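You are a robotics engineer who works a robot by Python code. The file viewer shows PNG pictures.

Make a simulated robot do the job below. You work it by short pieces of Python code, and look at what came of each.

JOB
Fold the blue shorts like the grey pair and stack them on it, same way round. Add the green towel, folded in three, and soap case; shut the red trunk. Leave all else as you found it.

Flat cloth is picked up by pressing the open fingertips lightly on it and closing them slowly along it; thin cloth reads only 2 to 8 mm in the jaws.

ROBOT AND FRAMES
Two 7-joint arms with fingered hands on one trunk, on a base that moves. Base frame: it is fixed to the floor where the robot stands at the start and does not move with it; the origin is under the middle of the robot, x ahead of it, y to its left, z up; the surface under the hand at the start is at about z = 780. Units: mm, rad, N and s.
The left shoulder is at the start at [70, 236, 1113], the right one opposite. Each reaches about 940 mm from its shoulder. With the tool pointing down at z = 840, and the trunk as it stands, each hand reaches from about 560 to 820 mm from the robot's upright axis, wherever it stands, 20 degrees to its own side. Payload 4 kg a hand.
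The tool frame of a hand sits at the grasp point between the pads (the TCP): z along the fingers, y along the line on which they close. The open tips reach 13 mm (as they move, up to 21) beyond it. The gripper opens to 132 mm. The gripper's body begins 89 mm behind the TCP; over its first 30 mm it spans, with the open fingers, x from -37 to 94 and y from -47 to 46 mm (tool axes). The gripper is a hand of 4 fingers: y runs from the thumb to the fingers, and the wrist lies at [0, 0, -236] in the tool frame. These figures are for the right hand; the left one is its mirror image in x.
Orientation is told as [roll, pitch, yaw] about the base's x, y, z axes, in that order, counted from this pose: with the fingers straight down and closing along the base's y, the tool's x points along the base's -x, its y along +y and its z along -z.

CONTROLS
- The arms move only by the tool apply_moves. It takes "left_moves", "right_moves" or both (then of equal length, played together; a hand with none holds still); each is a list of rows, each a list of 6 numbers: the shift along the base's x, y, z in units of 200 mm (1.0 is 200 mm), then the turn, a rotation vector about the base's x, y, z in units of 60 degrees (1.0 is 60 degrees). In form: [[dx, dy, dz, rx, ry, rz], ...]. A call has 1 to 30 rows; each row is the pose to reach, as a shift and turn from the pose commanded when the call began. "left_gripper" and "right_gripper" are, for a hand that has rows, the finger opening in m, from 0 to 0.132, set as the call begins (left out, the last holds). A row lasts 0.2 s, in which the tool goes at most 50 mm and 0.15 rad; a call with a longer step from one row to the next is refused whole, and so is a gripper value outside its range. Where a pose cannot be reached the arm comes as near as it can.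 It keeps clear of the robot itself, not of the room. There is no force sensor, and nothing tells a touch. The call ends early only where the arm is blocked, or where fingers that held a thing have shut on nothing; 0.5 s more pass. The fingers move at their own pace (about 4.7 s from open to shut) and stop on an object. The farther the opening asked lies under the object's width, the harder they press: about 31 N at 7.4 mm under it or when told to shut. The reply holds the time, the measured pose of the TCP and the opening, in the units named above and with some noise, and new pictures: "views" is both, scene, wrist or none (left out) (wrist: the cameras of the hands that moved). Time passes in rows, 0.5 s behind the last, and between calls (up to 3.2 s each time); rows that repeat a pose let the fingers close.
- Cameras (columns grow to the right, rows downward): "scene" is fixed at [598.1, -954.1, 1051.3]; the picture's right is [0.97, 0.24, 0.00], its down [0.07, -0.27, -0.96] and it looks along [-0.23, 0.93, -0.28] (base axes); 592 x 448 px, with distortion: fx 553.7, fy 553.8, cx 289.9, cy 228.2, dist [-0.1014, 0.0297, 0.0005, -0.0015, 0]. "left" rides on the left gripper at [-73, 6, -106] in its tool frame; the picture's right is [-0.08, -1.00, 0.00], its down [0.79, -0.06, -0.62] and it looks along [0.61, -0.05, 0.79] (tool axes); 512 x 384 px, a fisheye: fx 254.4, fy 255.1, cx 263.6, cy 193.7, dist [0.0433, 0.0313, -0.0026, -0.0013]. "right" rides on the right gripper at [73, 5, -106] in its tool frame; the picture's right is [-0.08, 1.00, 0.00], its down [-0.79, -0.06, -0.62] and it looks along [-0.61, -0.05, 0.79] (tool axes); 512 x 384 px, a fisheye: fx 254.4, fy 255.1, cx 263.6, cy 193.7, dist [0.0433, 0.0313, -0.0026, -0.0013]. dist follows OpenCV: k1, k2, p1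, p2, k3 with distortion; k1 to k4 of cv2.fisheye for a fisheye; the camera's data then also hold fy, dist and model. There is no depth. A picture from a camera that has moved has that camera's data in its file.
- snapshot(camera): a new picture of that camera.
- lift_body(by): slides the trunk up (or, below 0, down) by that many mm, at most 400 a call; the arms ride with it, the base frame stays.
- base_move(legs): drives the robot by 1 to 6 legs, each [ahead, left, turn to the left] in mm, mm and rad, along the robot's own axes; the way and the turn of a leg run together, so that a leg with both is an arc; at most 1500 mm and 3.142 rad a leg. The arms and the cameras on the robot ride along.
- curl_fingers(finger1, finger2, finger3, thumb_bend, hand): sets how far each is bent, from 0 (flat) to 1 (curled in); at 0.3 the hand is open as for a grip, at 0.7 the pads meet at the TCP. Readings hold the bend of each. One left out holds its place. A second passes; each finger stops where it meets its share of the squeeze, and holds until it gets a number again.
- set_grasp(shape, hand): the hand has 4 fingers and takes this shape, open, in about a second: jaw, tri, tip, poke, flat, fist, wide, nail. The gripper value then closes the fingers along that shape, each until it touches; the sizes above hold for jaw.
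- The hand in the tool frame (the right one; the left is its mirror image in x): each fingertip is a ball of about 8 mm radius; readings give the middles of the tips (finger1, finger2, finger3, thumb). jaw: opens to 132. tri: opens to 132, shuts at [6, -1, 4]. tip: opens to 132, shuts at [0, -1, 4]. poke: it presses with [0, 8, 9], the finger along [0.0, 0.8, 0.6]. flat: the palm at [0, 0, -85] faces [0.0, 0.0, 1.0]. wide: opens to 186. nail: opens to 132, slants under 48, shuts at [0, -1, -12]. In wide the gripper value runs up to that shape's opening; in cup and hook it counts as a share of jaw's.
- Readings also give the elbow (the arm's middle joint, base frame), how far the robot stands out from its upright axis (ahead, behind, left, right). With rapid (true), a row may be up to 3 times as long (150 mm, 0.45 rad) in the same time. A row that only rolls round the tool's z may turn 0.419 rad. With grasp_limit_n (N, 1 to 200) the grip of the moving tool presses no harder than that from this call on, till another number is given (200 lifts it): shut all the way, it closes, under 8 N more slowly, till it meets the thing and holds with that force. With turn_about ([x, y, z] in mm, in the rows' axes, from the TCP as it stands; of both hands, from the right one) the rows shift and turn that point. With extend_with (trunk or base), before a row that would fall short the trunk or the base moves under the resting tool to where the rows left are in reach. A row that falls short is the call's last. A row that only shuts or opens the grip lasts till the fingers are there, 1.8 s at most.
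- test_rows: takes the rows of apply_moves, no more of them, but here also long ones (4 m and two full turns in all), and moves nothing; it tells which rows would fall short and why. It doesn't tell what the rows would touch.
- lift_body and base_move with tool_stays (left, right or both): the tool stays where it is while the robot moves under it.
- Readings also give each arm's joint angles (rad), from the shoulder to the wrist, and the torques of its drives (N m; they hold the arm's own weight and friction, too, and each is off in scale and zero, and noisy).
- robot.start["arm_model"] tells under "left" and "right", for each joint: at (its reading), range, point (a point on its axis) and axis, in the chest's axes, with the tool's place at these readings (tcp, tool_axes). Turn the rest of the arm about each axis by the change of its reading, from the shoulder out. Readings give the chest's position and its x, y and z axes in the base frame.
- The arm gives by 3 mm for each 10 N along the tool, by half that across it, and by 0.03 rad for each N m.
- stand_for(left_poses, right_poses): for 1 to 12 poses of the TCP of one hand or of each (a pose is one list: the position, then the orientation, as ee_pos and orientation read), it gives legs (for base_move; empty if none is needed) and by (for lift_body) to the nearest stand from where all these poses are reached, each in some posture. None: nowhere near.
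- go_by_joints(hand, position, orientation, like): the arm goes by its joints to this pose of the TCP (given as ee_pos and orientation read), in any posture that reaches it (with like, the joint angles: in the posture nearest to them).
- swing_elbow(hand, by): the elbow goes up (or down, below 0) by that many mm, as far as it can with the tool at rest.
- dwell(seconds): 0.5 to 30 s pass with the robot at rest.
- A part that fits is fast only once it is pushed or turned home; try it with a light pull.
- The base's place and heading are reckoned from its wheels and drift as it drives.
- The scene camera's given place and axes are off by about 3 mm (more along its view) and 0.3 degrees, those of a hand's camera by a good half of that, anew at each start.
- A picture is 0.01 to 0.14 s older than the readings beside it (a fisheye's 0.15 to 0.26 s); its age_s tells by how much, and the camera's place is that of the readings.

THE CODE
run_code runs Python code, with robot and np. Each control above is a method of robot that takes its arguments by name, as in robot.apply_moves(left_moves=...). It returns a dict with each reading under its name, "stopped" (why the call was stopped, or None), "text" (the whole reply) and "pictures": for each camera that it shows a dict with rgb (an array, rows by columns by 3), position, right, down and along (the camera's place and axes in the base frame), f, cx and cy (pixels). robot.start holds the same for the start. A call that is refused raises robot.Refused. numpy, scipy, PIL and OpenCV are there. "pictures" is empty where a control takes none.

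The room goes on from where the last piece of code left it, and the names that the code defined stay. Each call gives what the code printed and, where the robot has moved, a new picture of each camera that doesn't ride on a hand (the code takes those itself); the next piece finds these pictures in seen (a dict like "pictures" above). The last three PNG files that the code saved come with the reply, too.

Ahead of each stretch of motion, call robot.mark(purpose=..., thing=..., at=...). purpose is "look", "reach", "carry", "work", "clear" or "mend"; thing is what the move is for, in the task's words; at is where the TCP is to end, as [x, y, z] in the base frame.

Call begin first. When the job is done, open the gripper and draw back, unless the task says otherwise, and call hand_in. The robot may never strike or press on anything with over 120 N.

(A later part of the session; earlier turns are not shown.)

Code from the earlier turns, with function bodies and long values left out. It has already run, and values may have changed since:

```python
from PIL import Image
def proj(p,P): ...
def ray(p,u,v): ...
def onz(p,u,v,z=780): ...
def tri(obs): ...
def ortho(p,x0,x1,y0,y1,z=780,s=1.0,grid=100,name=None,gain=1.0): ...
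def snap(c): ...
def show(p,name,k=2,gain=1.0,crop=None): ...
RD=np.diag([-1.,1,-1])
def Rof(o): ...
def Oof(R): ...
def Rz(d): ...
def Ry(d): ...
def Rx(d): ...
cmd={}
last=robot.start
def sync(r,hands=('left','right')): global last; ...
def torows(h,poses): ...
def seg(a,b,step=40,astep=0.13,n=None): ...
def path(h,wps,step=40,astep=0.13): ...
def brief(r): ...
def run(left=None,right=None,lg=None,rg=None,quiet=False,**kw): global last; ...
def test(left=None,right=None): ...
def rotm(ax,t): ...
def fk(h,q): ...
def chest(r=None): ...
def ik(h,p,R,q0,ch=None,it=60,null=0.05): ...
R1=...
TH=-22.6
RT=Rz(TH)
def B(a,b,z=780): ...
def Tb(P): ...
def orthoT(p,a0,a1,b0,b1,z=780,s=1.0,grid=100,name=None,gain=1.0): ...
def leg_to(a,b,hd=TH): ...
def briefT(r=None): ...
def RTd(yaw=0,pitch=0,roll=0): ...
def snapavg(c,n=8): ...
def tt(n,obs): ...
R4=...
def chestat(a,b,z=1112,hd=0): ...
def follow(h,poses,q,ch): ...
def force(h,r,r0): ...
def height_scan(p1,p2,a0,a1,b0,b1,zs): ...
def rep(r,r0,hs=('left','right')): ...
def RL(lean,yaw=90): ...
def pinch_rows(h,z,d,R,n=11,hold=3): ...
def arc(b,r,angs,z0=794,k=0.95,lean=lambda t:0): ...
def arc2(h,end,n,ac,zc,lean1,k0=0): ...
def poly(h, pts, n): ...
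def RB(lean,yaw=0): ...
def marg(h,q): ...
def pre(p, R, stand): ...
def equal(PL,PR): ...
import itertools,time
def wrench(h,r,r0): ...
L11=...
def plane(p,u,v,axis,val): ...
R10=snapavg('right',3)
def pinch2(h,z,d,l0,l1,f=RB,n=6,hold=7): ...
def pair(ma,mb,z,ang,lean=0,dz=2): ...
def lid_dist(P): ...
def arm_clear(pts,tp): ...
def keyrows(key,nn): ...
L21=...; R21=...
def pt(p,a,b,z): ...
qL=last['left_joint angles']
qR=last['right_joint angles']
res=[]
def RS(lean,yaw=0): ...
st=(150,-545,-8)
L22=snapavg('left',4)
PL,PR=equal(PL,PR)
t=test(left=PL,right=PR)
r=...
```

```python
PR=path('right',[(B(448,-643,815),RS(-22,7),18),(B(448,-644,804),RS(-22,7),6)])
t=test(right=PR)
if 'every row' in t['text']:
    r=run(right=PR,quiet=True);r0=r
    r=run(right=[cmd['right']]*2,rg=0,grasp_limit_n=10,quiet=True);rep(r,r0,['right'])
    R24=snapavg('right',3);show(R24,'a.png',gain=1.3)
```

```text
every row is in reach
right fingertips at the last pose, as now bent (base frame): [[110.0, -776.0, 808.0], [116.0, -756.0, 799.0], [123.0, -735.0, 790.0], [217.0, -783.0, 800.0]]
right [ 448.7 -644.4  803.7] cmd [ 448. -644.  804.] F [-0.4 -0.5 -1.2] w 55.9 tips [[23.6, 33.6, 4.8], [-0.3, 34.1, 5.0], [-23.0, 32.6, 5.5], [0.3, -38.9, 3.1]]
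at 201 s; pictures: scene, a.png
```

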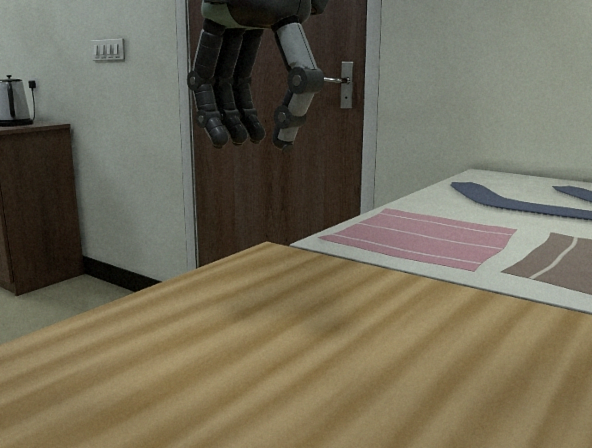

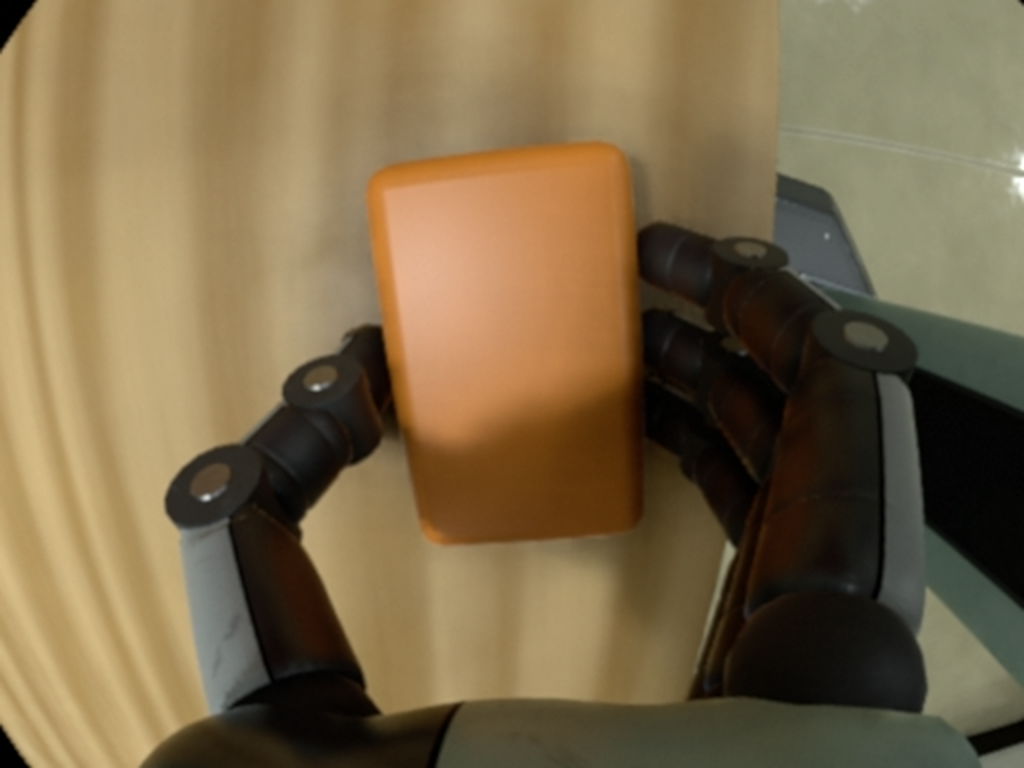

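```python
PR=poly('right',[((450,-645,830),RS(-22,7)),((485,-665,915),RS(-22,6)),((545,-750,960),RS(-22,4)),((640,-900,965),RS(-22,2)),((718,-1060,935),RS(-22,0.5))],[2,3,3,5,5])
t=test(right=PR)
if 'every row' in t['text']:
    robot.mark(purpose='carry',thing='soap case',at=list(B(720,-1105,810)))
    r=run(right=PR);briefT()
    c,C=chest();tp,tR,pts,_=fk('right',r['right_joint angles']);print(arm_clear(pts@C.T+c,C@tp+c),Tb(r['right_elbow']))
    R25=snapavg('right',6);show(R25,'a.png',gain=1.6)
    orthoT(R25,550,950,-1220,-800,z=786,s=0.5,grid=50,name='b.png',gain=1.8)
    orthoT(R25,550,950,-1260,-1050,z=897,s=0.5,grid=50,name='c.png',gain=1.8)
```

```text
every row is in reach
right fingertips at the last pose, as now bent (base frame): [[216.0, -1264.0, 939.0], [224.0, -1245.0, 930.0], [233.0, -1225.0, 921.0], [293.0, -1272.0, 932.0]]
STOPPED t: 202.6
left_ee_pos: [452.0, -478.2, 999.5]
left_orientation: [0.007, 0.003, 1.089]
left_grip_width: 37.5
left_shape: jaw
left_bend: [0.59, 0.59, 0.59, 0.59]
left_fingertips: [[-22.9, 27.4, 5.7], [0.5, 25.8, 4.8], [23.0, 26.9, 5.0], [-0.3, -27.6, 3.6]]
left_joint angles: [1.81, 1.175, -2.084, 2.159, -1.278, -0.08, -0.562]
left_joint torques: [14.09, -1.86, 7.95, -0.83, -0.47, 0.0, -0.04]
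left_elbow: [410.0, -213.1, 1400.0]
right_ee_pos: [206.4, -860.0, 942.4]
right_orientation: [0.0, 0.389, 1.265]
right_grip_width: 26.5
right_shape: jaw
right_bend: [0.62, 0.63, 0.63, 0.61]
right_fingertips: [[22.8, 20.9, 5.2], [0.0, 19.9, 5.2], [-23.4, 20.1, 5.1], [-0.5, -23.9, 4.0]]
right_joint angles: [1.747, -0.016, -2.258, 1.981, -1.253, -0.051, 0.12]
right_joint torques: [15.62, 0.6, 4.11, -0.63, -0.95, 0.07, -0.16]
right_elbow: [182.3, -953.0, 1417.8]
right joints allow a turn about the tool's z o
t 202.6 stopped stopped in row 7 (right hand): the held thing left the tool; the commanded pose is now the measured one base [-65.8, -562.7, -0.544] chest z 1376.8
  left [452.0, -478.2, 999.5] [ 0.4  0.2 62.4] w 37.5 q [ 1.81  1.18 -2.08  2.16 -1.28 -0.08 -0.56] elb [ 410. -213. 1400.]
  right [206.4, -860.0, 942.4] [ 0.  22.3 72.5] w 26.5 q [ 1.75 -0.02 -2.26  1.98 -1.25 -0.05  0.12] elb [ 182. -953. 1418.]
baseT [ 155.5 -544.8] -8.57 L [ 601.1 -267.8  999.5] R [ 521.  -714.6  942.4]
[406. 406. 553. 531. 457.] [ 534.5 -809.8 1417.8]
at 203 s; pictures: scene, a.png, b.png, c.png
```

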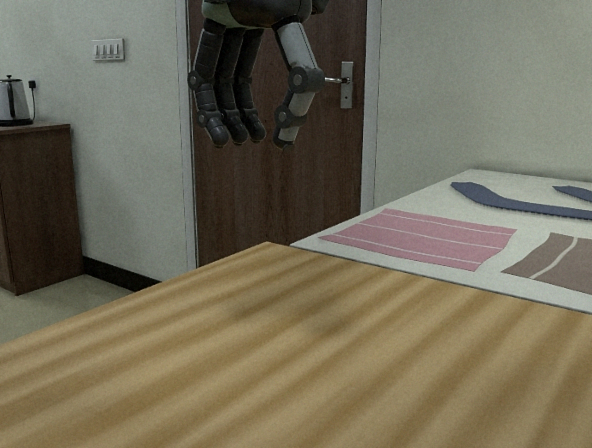

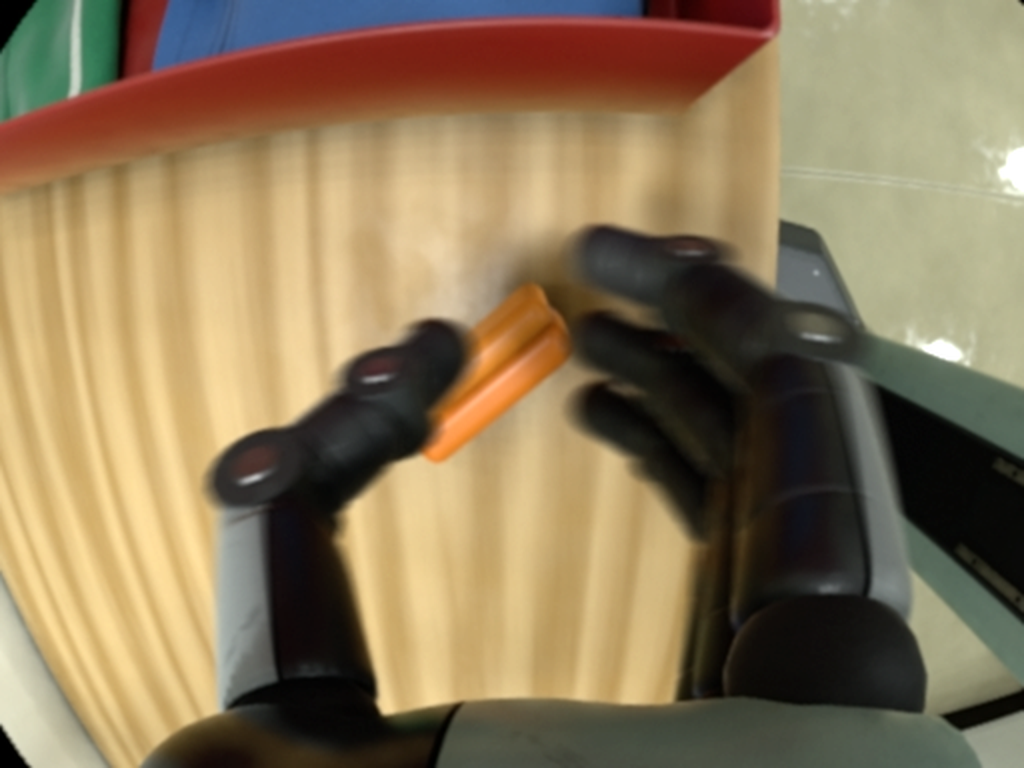

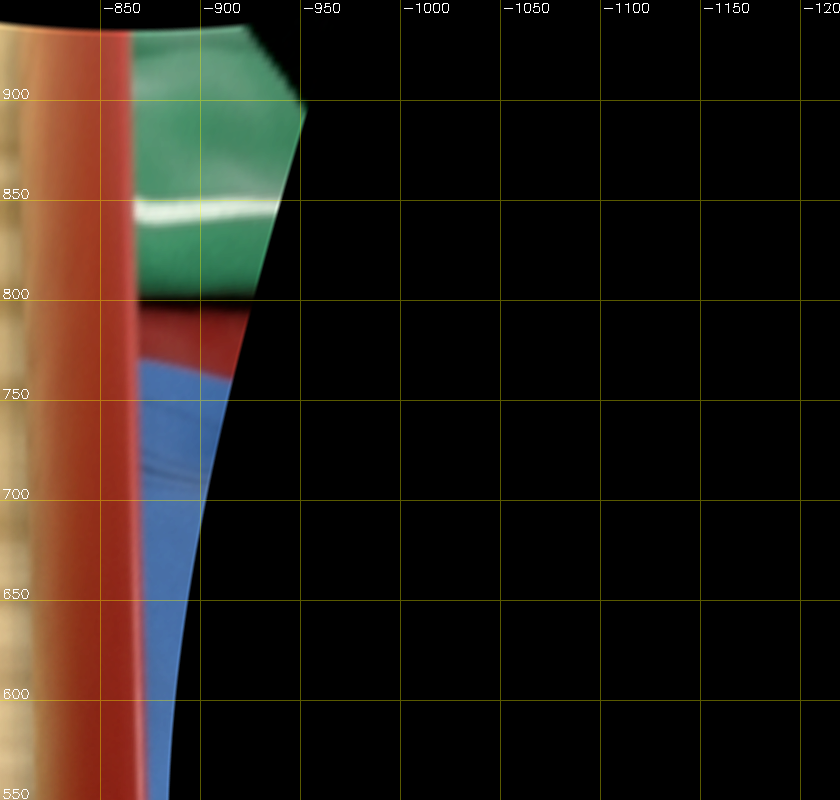

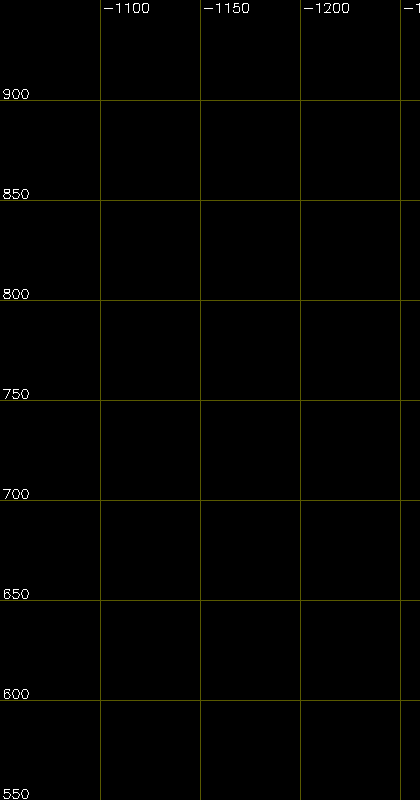

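```python
print(r['text'][900:1600])
R26=snapavg('right',4);show(R26,'a.png',k=5,gain=1.3,crop=(170,100,340,280))
L26=snapavg('left',4);show(L26,'b.png',gain=1.3)
orthoT(R26,420,680,-800,-540,z=839,s=0.3,grid=20,name='c.png',gain=1.2)
```

```text
f: [2.793, -3.142]
trunk travel left (down, up): [-856.0, 84.0]
robot x, y, heading: [-65.8, -562.7, -0.544]
stands out: [490.0, 290.0, 630.0, 300.0]
chest position: [-62.1, -561.6, 1376.8]
chest axes: [[0.8562, -0.5167, -0.0029], [0.5167, 0.8562, -0.0023], [0.0037, 0.0005, 1.0]]
stopped in row 7 (right hand): the held thing left the tool; the commanded pose is now the measured one
at 203 s; pictures: a.png, b.png, c.png
```

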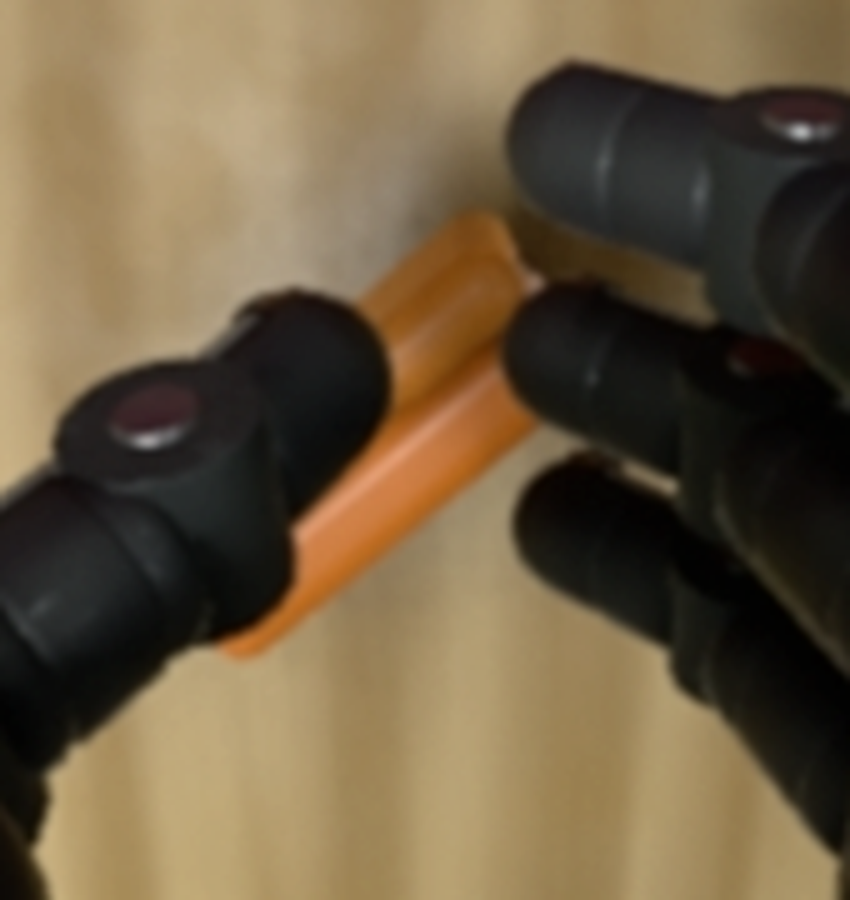

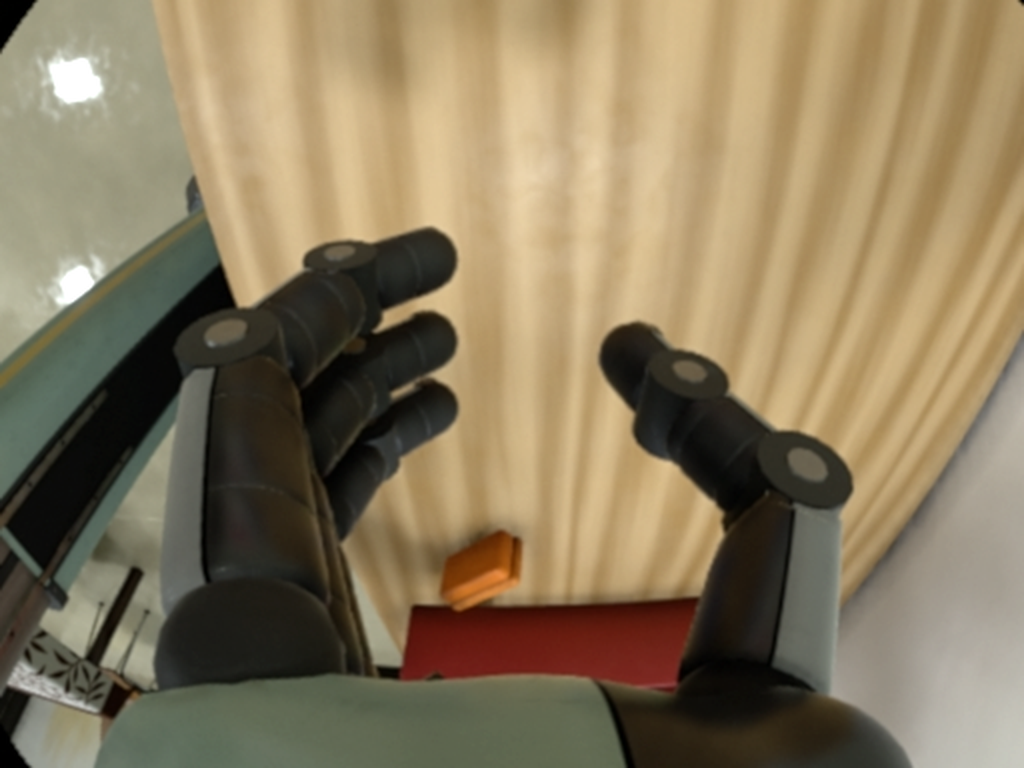

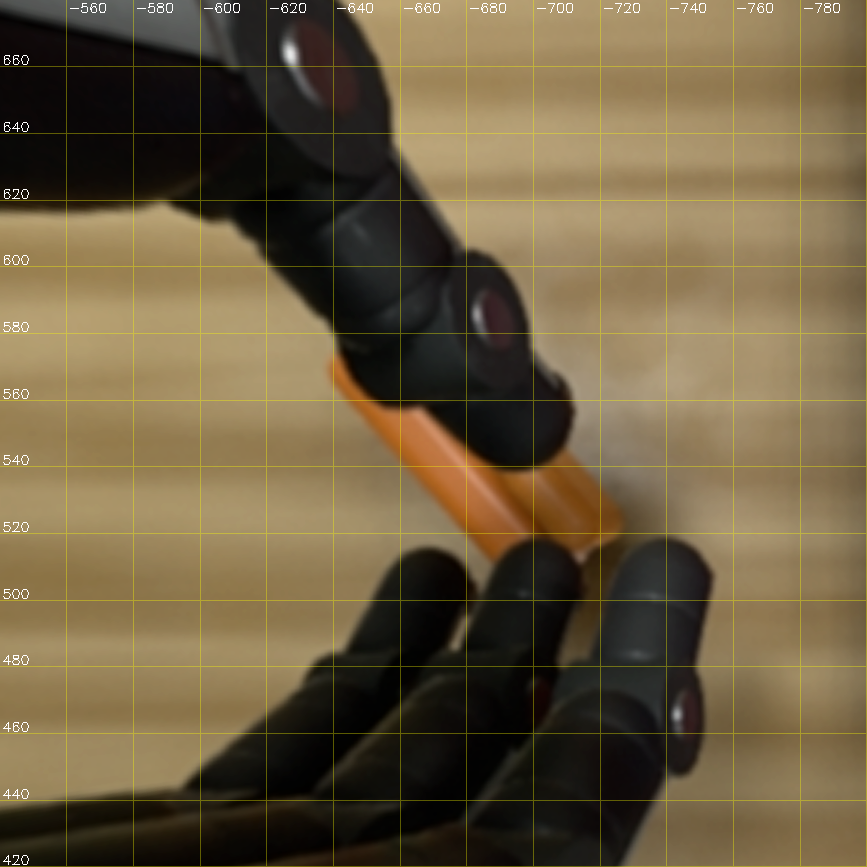

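```python
PR=path('right',[(B(560,-692,895),RS(0,-49))],step=15)
t=test(right=PR)
if 'every row' in t['text']:
    robot.mark(purpose='mend',thing='soap case',at=list(B(576,-710,801)))
    r=run(right=PR,rg=96,grasp_limit_n=200);briefT()
    R27=snapavg('right',4);show(R27,'a.png',gain=1.3)
    orthoT(R27,460,640,-770,-590,z=839,s=0.2,grid=20,name='c.png',gain=1.2)
```

```text
every row is in reach
right fingertips at the last pose, as now bent (base frame): [[226.0, -853.0, 889.0], [248.0, -848.0, 888.0], [270.0, -841.0, 888.0], [255.0, -869.0, 890.0]]
t 205.5 stopped None base [-65.8, -562.8, -0.544] chest z 1376.1
  left [451.7, -480.1, 1000.0] [ 0.4  0.1 62.3] w 37.5 q [ 1.81  1.18 -2.08  2.16 -1.28 -0.08 -0.56] elb [ 410. -213. 1399.]
  right [250.5, -855.5, 894.7] [-0.1  0.1 18.3] w 94.5 q [ 1.59  0.33 -2.16  1.88 -1.   -0.16  0.64] elb [  115. -1049.  1364.]
baseT [ 155.5 -544.9] -8.57 L [ 601.5 -269.6 1000. ] R [ 560.  -693.5  894.7]
at 205 s; pictures: scene, a.png, c.png
```

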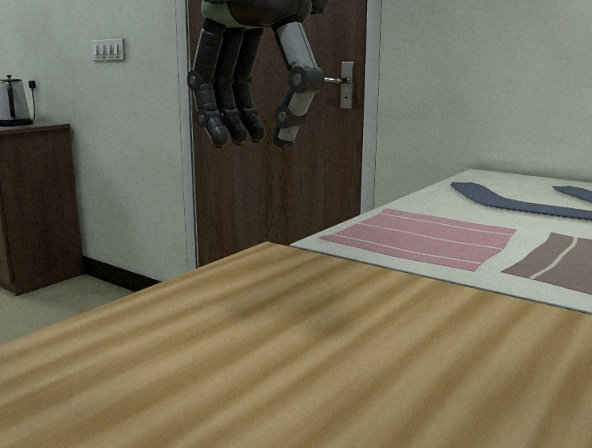

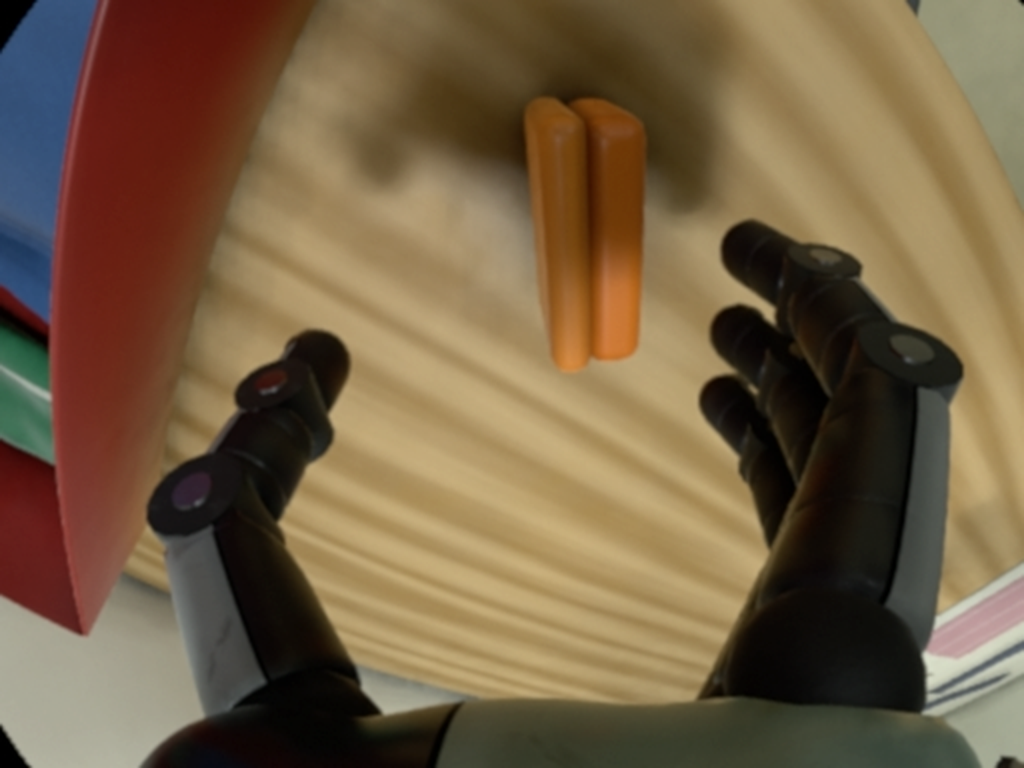

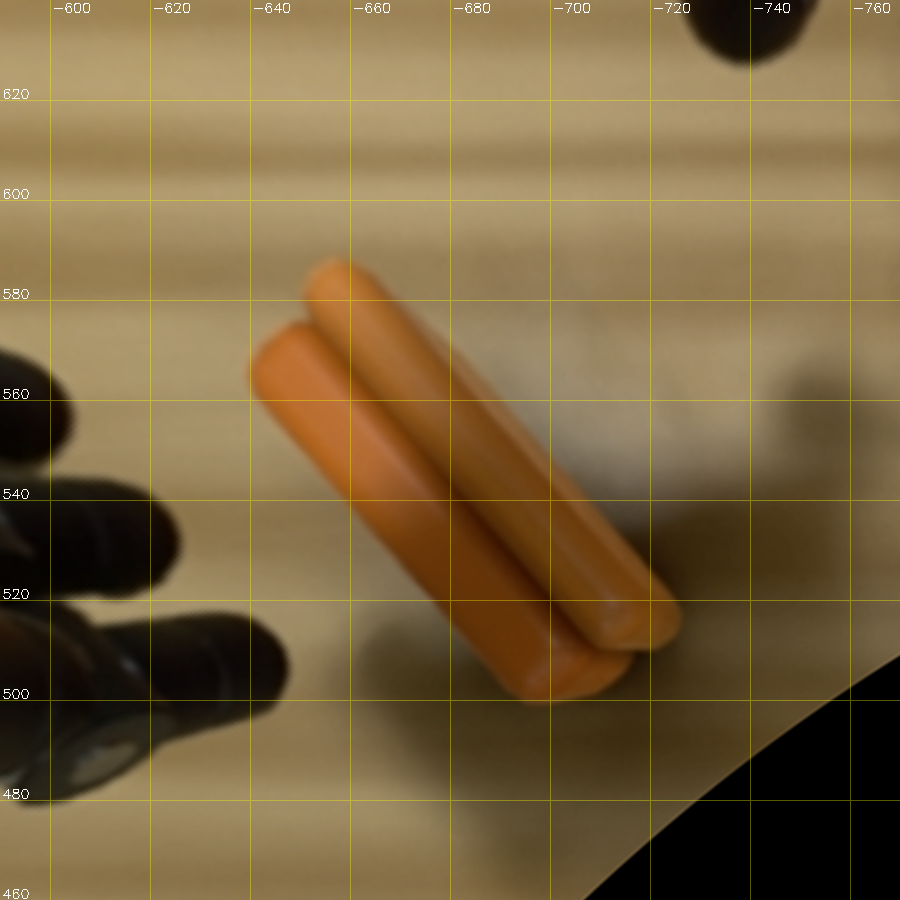

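```python
ang=37;nv=np.array([-np.sin(np.radians(ang)),np.cos(np.radians(ang))]);c0=np.array([544,-678.])
Rk=RS(0,ang-90)
def at(n,z): return (B(*(c0+nv*n),z),Rk)
PR=path('right',[(*at(29,870),20),(*at(29,831.5),14)])+[at(34,832)]
for k,t_ in enumerate(np.linspace(127.6,90,8)[1:]):
    PR.append(at(14+60.6*np.cos(np.radians(t_))+58,779.5+60.6*np.sin(np.radians(t_))+4+0.6*(k+1)))
PR+=path('right',[])+[at(70,858)]
t=test(right=PR)
if 'every row' in t['text']:
    r=run(right=PR);briefT()
    R28=snapavg('right',4);show(R28,'a.png',gain=1.3)
    orthoT(R28,420,620,-740,-540,z=812,s=0.25,grid=20,name='c.png',gain=1.2)
```

```text
every row is in reach
right fingertips at the last pose, as now bent (base frame): [[188.0, -720.0, 852.0], [210.0, -714.0, 852.0], [232.0, -709.0, 852.0], [238.0, -824.0, 853.0]]
t 209.0 stopped None base [-65.8, -562.8, -0.544] chest z 1376.3
  left [451.8, -479.8, 999.8] [ 0.4  0.1 62.3] w 37.5 q [ 1.81  1.18 -2.08  2.16 -1.28 -0.08 -0.56] elb [ 410. -214. 1400.]
  right [224.7, -768.3, 857.6] [-0.1 -0.2 14.4] w 95.0 q [ 1.44  0.16 -2.14  1.88 -1.03 -0.3   0.89] elb [  150. -1001.  1316.]
baseT [ 155.5 -544.9] -8.57 L [ 601.5 -269.3  999.8] R [ 502.7 -623.   857.6]
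at 209 s; pictures: scene, a.png, c.png
```

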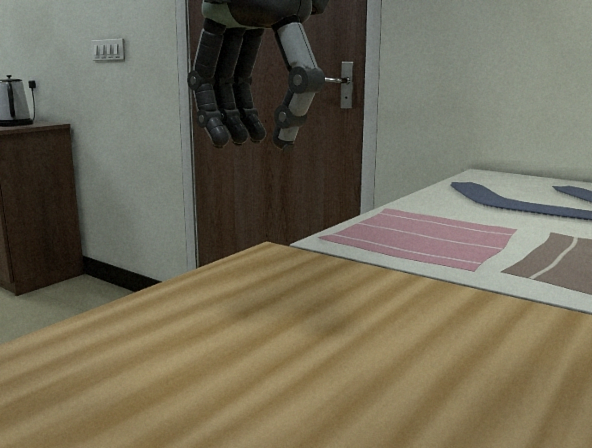

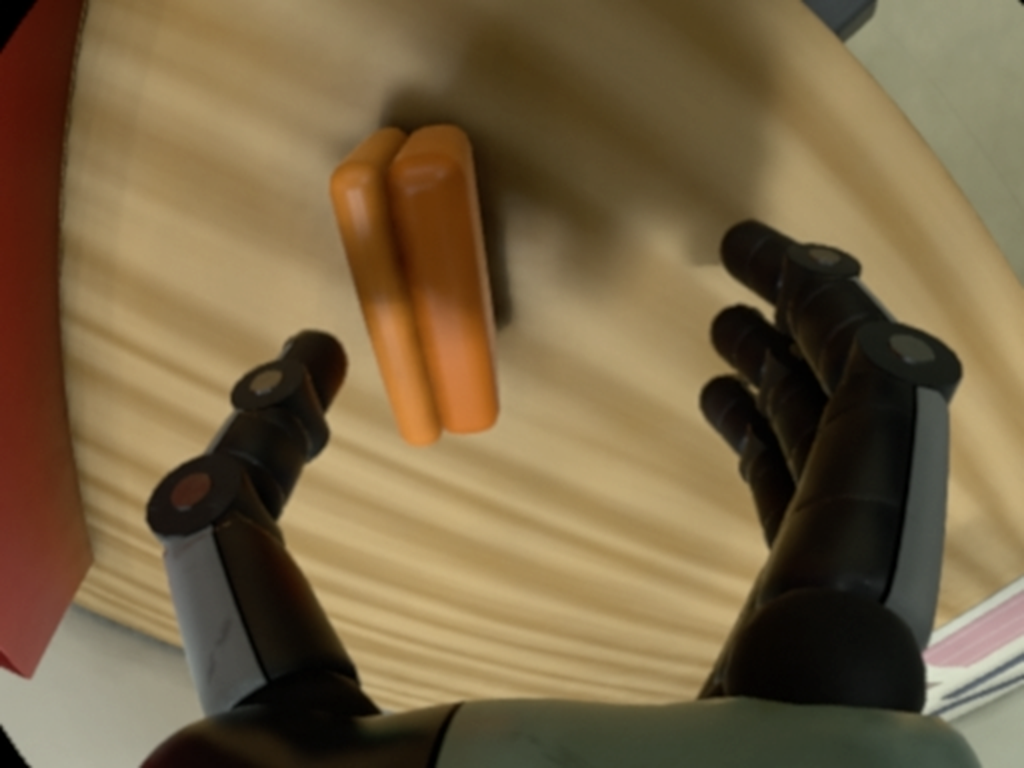

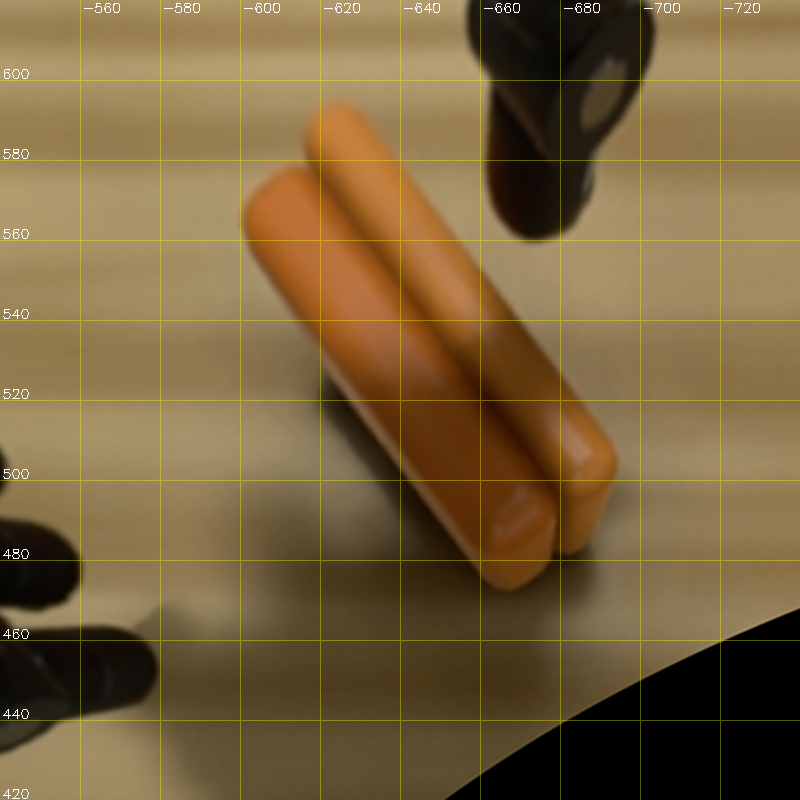

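```python
orthoT(R28,440,600,-730,-570,z=838,s=0.2,grid=20,name='c.png',gain=1.2)
qR=last['right_joint angles'];res=[]
for A,Bb,hd,zc in itertools.product((155,220,270),(-545,-620,-700),(-8,-20),(1274,1376)):
    ch=chestat(A,Bb,zc,hd);mm=9;cl=999;ok=True
    q=np.array(qR)
    for p,R in [(B(735,-1050,960),RB(-35)),(B(735,-1122,822),RB(-45))]:
        q,e,ea,pts=ik('right',p,R,q,ch,it=50)
        if e>2: ok=False;break
        mm=min(mm,marg('right',q));cl=min(cl,arm_clear(pts,p)[:3].min())
    if ok: res.append((mm,cl,A,Bb,hd,zc,np.round(q,2)))
res.sort(key=lambda x:-x[0])
for x in res: print(x)
```

```text
(0.12, np.float64(206.0), 155, -545, -8, 1376, array([ 0.98,  0.32, -1.26,  0.36, -0.73, -1.01, -0.48]))
(0.12, np.float64(216.0), 220, -545, -20, 1376, array([ 1.07,  0.13, -1.66,  0.37, -0.95, -0.82, -0.15]))
(0.12, np.float64(216.0), 270, -545, -20, 1376, array([ 1.15,  0.29, -1.93,  0.77, -1.16, -0.73,  0.3 ]))
(0.11, np.float64(216.0), 220, -545, -8, 1376, array([ 1.14,  0.47, -1.92,  0.78, -1.15, -0.67,  0.34]))
(0.11, np.float64(178.0), 270, -620, -20, 1376, array([ 1.17,  0.17, -2.01,  0.83, -1.31, -0.68,  0.55]))
(0.1, np.float64(216.0), 220, -545, -20, 1274, array([ 1.37,  0.24, -2.04,  0.82, -1.32, -0.55,  0.37]))
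(0.1, np.float64(182.0), 220, -620, -8, 1376, array([ 1.17,  0.35, -2.01,  0.84, -1.29, -0.62,  0.58]))
(0.1, np.float64(216.0), 220, -620, -20, 1376, array([ 1.1 , -0.  , -1.9 ,  0.4 , -1.16, -0.69,  0.2 ]))
(0.1, np.float64(181.0), 270, -545, -8, 1376, array([ 1.15,  0.6 , -1.96,  1.06, -1.22, -0.73,  0.52]))
(0.1, np.float64(184.0), 270, -545, -20, 1274, array([ 1.45,  0.36, -2.17,  1.14, -1.35, -0.52,  0.6 ]))
(0.09, np.float64(204.0), 220, -700, -20, 1376, array([ 1.08, -0.14, -1.88,  0.37, -1.26, -0.74,  0.33]))
(0.09, np.float64(151.0), 270, -620, -8, 1376, array([ 1.22,  0.44, -2.12,  1.12, -1.35, -0.62,  0.81]))
(0.08, np.float64(216.0), 155, -545, -8, 1274, array([ 1.34,  0.4 , -1.99,  0.7 , -1.29, -0.52,  0.3 ]))
(0.08, np.float64(189.0), 220, -620, -20, 1274, array([ 1.44,  0.09, -2.23,  0.92, -1.39, -0.37,  0.64]))
(0.08, np.float64(160.0), 220, -700, -8, 1376, array([ 1.21,  0.16, -2.17,  0.85, -1.38, -0.47,  0.81]))
(0.08, np.float64(161.0), 270, -620, -20, 1274, array([ 1.52,  0.17, -2.34,  1.24, -1.39, -0.35,  0.86]))
(0.07, np.float64(201.0), 155, -620, -8, 1274, array([ 1.4 ,  0.27, -2.16,  0.81, -1.38, -0.39,  0.56]))
(0.07, np.float64(185.0), 220, -545, -8, 1274, array([ 1.44,  0.57, -2.14,  1.14, -1.35, -0.52,  0.6 ]))
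(0.07, np.float64(161.0), 220, -620, -8, 1274, array([ 1.52,  0.39, -2.32,  1.24, -1.39, -0.36,  0.86]))
(0.07, np.float64(138.0), 270, -700, -8, 1376, array([ 1.28,  0.22, -2.31,  1.15, -1.39, -0.42,  1.05]))
(0.07, np.float64(157.0), 270, -700, -20, 1376, array([ 1.2 , -0.02, -2.19,  0.84, -1.4 , -0.52,  0.78]))
(0.06, np.float64(160.0), 270, -545, -8, 1274, array([ 1.5 ,  0.66, -2.24,  1.39, -1.37, -0.54,  0.76]))
(0.06, np.float64(141.0), 270, -620, -8, 1274, array([ 1.57,  0.45, -2.39,  1.48, -1.4 , -0.39,  1.03]))
(0.05, np.float64(180.0), 155, -700, -8, 1274, array([ 1.44,  0.08, -2.34,  0.85, -1.41, -0.19,  0.77]))
(0.05, np.float64(145.0), 220, -700, -8, 1274, array([ 1.55,  0.18, -2.42,  1.28, -1.41, -0.2 ,  1.05]))
(0.05, np.float64(170.0), 220, -700, -20, 1274, array([ 1.47, -0.1 , -2.38,  0.97, -1.41, -0.19,  0.84]))
(0.05, np.float64(129.0), 270, -700, -8, 1274, array([ 1.6 ,  0.23, -2.46,  1.51, -1.42, -0.23,  1.22]))
(0.05, np.float64(146.0), 270, -700, -20, 1274, array([ 1.55, -0.03, -2.43,  1.28, -1.41, -0.19,  1.05]))
at 209 s; pictures: c.png
```

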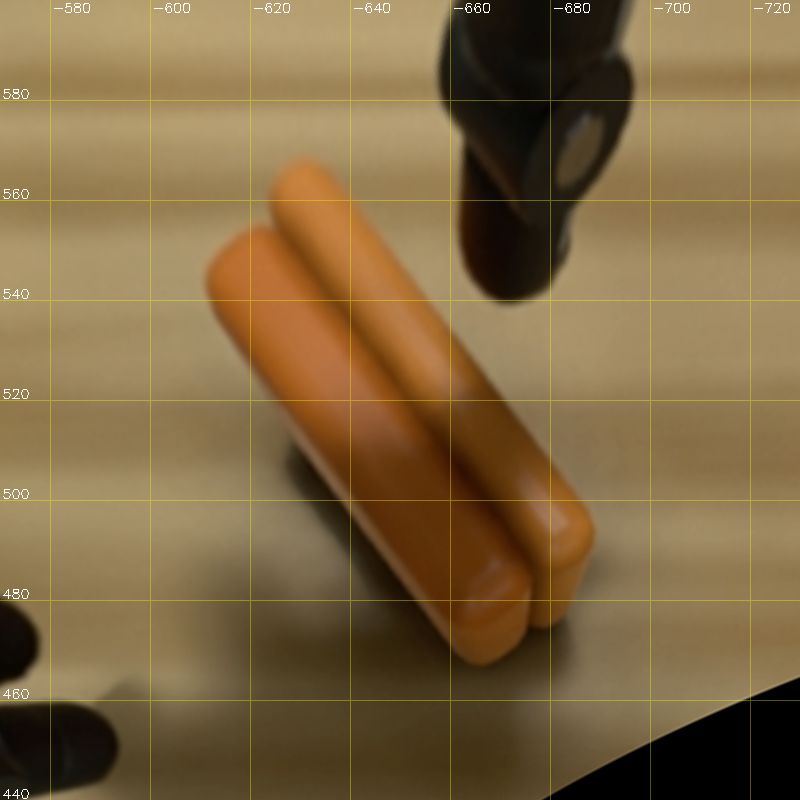

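```python
p=snapavg('right',3)
show(p,'r.png',2,1.0,None) if False else None
show(p,'r.png')
print(cmd)
print(last['text'])
```

```text
{'left': (array([ 450.16639315, -479.84395222, 1000.        ]), array([[-4.63296035e-01, -8.86203579e-01, -2.88106097e-19],
       [-8.86203579e-01,  4.63296035e-01, -7.63102258e-19],
       [ 1.14563840e-18,  4.21993500e-19, -1.00000000e+00]])), 'right': (array([ 224.26583724, -767.19236145,  858.        ]), array([[-0.96858316, -0.24868989,  0.        ],
       [-0.24868989,  0.96858316,  0.        ],
       [ 0.        ,  0.        , -1.        ]]))}
t: 209.0
left_ee_pos: [451.8, -479.8, 999.8]
left_orientation: [0.007, 0.002, 1.087]
left_grip_width: 37.5
left_shape: jaw
left_bend: [0.59, 0.59, 0.59, 0.59]
left_fingertips: [[-22.9, 27.4, 5.7], [0.5, 25.8, 4.8], [23.0, 26.9, 5.0], [-0.3, -27.6, 3.6]]
left_joint angles: [1.812, 1.175, -2.082, 2.161, -1.279, -0.079, -0.56]
left_joint torques: [13.55, -1.49, 7.75, -1.34, -0.49, -0.08, -0.05]
left_elbow: [410.3, -213.9, 1399.9]
right_ee_pos: [224.7, -768.3, 857.6]
right_orientation: [-0.002, -0.003, 0.251]
right_grip_width: 95.0
right_shape: jaw
right_bend: [0.41, 0.41, 0.41, 0.41]
right_fingertips: [[23.8, 55.3, 5.1], [-0.5, 55.6, 4.0], [-23.6, 55.9, 4.9], [-0.4, -57.7, 3.8]]
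right_joint angles: [1.445, 0.155, -2.142, 1.883, -1.035, -0.3, 0.89]
right_joint torques: [15.51, -1.75, 5.68, 0.98, -0.06, 0.2, -0.15]
right_elbow: [150.1, -1001.2, 1316.0]
right joints allow a turn about the tool's z of: [2.269, -4.014]
trunk travel left (down, up): [-856.0, 84.0]
robot x, y, heading: [-65.8, -562.8, -0.544]
stands out: [490.0, 290.0, 630.0, 340.0]
chest position: [-62.4, -563.0, 1376.3]
chest axes: [[0.8561, -0.5168, -0.0032], [0.5168, 0.8561, -0.0013], [0.0034, -0.0005, 1.0]]
at 209 s; pictures: r.png
```

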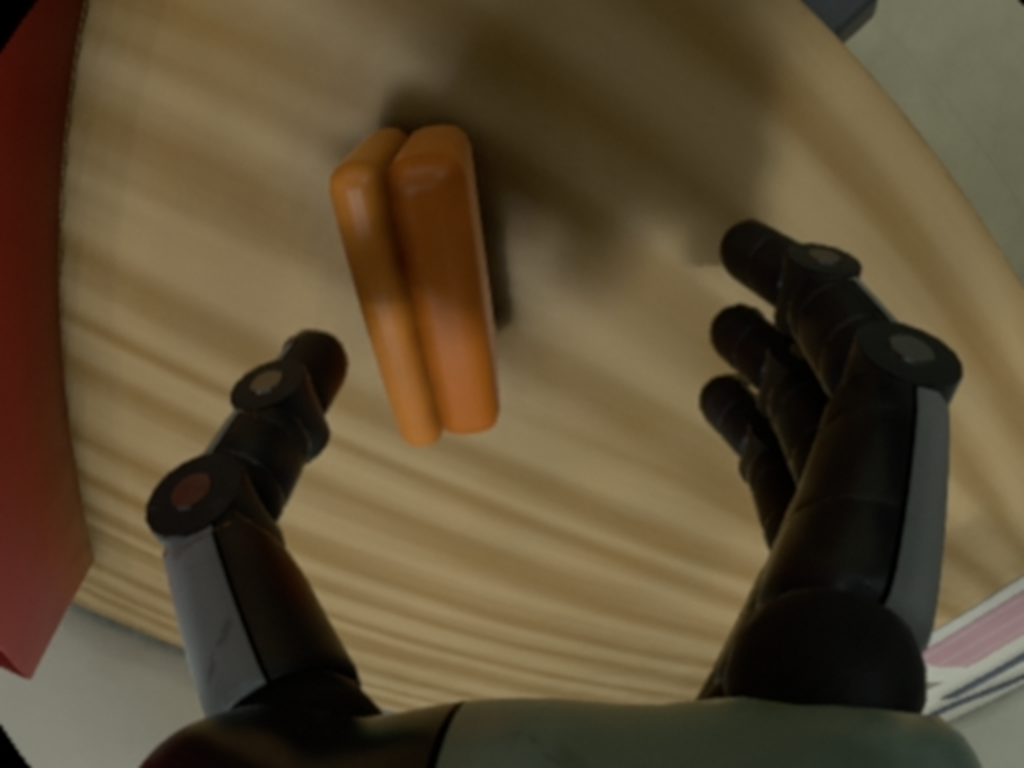

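```python
orthoT(p,440,600,-730,-570,z=836,s=5,grid=20,name='o.png',gain=1.6)
show(p,'r.png',k=5,gain=1.6,crop=(140,40,290,240))
import os,glob
print(sorted(glob.glob('*.png'),key=os.path.getmtime)[-30:])
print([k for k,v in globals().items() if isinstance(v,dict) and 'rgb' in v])
```

```text
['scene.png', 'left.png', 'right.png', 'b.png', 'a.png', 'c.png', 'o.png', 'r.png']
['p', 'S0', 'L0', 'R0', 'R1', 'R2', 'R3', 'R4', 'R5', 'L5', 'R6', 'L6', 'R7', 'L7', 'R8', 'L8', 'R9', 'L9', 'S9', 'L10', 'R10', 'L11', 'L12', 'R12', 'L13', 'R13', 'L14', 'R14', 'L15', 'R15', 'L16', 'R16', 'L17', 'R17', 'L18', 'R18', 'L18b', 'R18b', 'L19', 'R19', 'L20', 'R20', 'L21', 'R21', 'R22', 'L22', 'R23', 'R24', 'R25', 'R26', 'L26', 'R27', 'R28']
at 209 s; pictures: o.png, r.png
```

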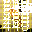

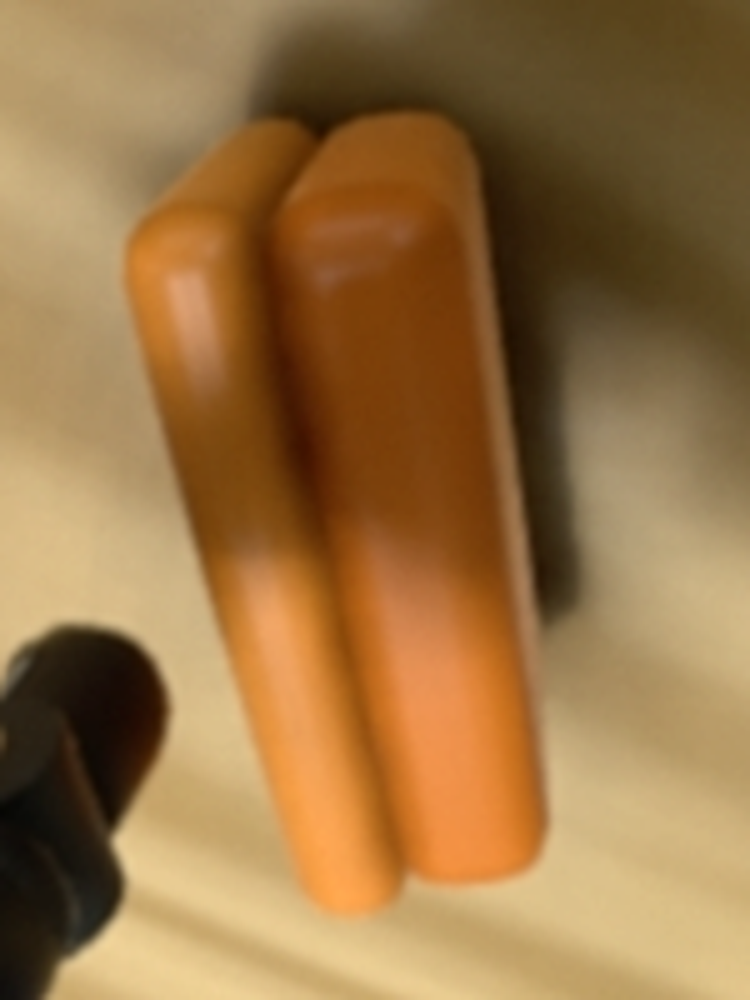

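```python
orthoT(p,440,600,-730,-570,z=836,s=0.2,grid=20,name='o.png',gain=1.6)
```

```text
at 209 s; pictures: o.png
```

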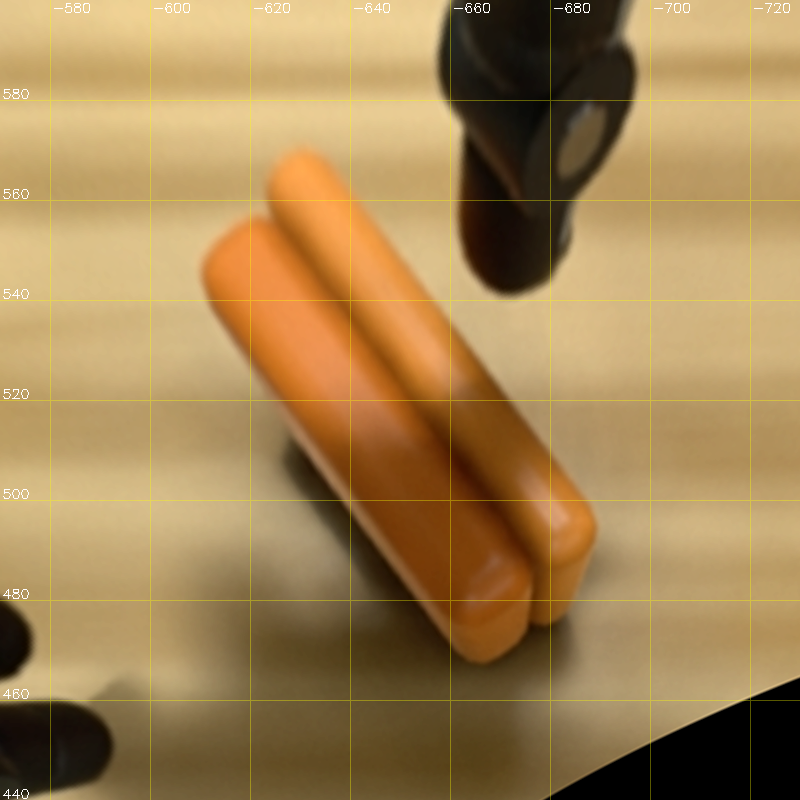

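```python
for k in ['R19','L19','R20','L20','L21','R21','R22','L22','R23','R24','R25','R26','L26','R27','R28']:
    q=globals()[k];print(k,Tb(q['position']),np.round(RT.T@q['along'],2))
ims=[np.clip(globals()[k]['rgb']*1.4,0,255).astype(np.uint8) for k in ['R20','L20','L21','R21','R22','L22']]
Image.fromarray(np.vstack([np.hstack(ims[:3]),np.hstack(ims[3:])])).save('a.png')
```

```text
R19 [ 686.2 -775.   901.8] [ 0.12  0.61 -0.78]
L19 [ 684.4 -491.4  903.5] [ 0.12 -0.62 -0.78]
R20 [  783.  -1091.8   929.1] [ 0.27  0.62 -0.74]
L20 [ 779.9 -812.4  932.5] [ 0.28 -0.61 -0.74]
L21 [ 781.4 -790.1 1065.5] [ 0.05 -0.61 -0.79]
R21 [  785.5 -1072.5  1063.1] [ 0.04  0.62 -0.79]
R22 [ 756.9 -834.5 1063.7] [-0.14  0.6  -0.79]
L22 [ 672.  -565.2 1066. ] [ 0.23 -0.57 -0.79]
R23 [ 439.5 -661.5  995.3] [ 0.02  0.28 -0.96]
R24 [ 446.5 -672.9  929.5] [ 0.02  0.28 -0.96]
R25 [ 518.3 -743.7 1067.8] [ 0.02  0.27 -0.96]
R26 [ 518.1 -743.4 1067.9] [ 0.02  0.27 -0.96]
L26 [ 602.7 -196.2 1105.6] [-0.01 -0.62 -0.79]
R27 [ 501.1 -736.9 1000.9] [ 0.5   0.36 -0.79]
R28 [ 440.7 -662.6  963.5] [ 0.52  0.33 -0.78]
at 209 s; pictures: a.png
```

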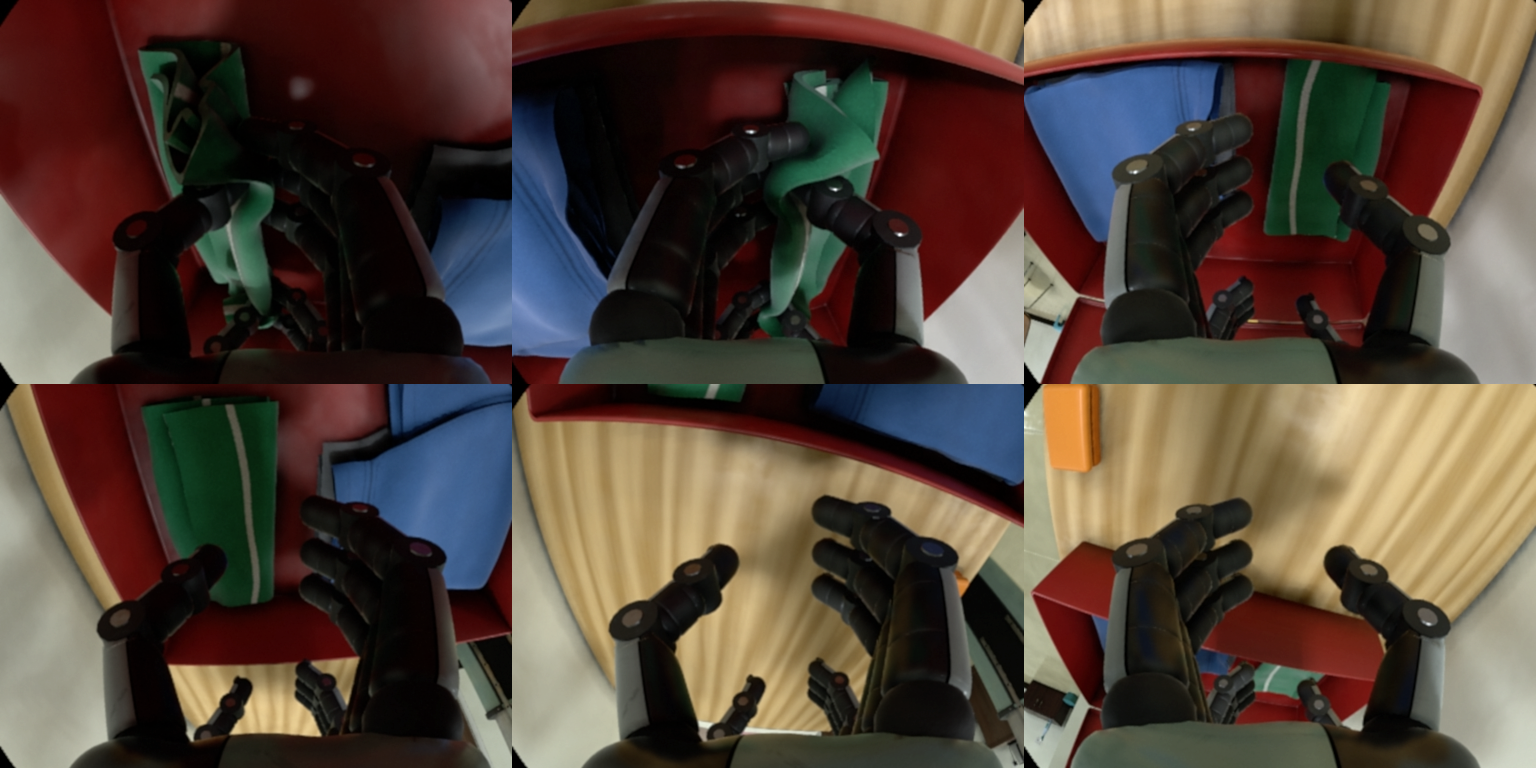

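```python
A=orthoT(R21,420,950,-1200,-790,z=790,s=0.7,grid=50,gain=1.8)
Bi=orthoT(L21,420,950,-1200,-790,z=790,s=0.7,grid=50,gain=1.8)
Image.fromarray(np.hstack([A,Bi])).save('a.png')
```

```text
at 209 s; pictures: a.png
```

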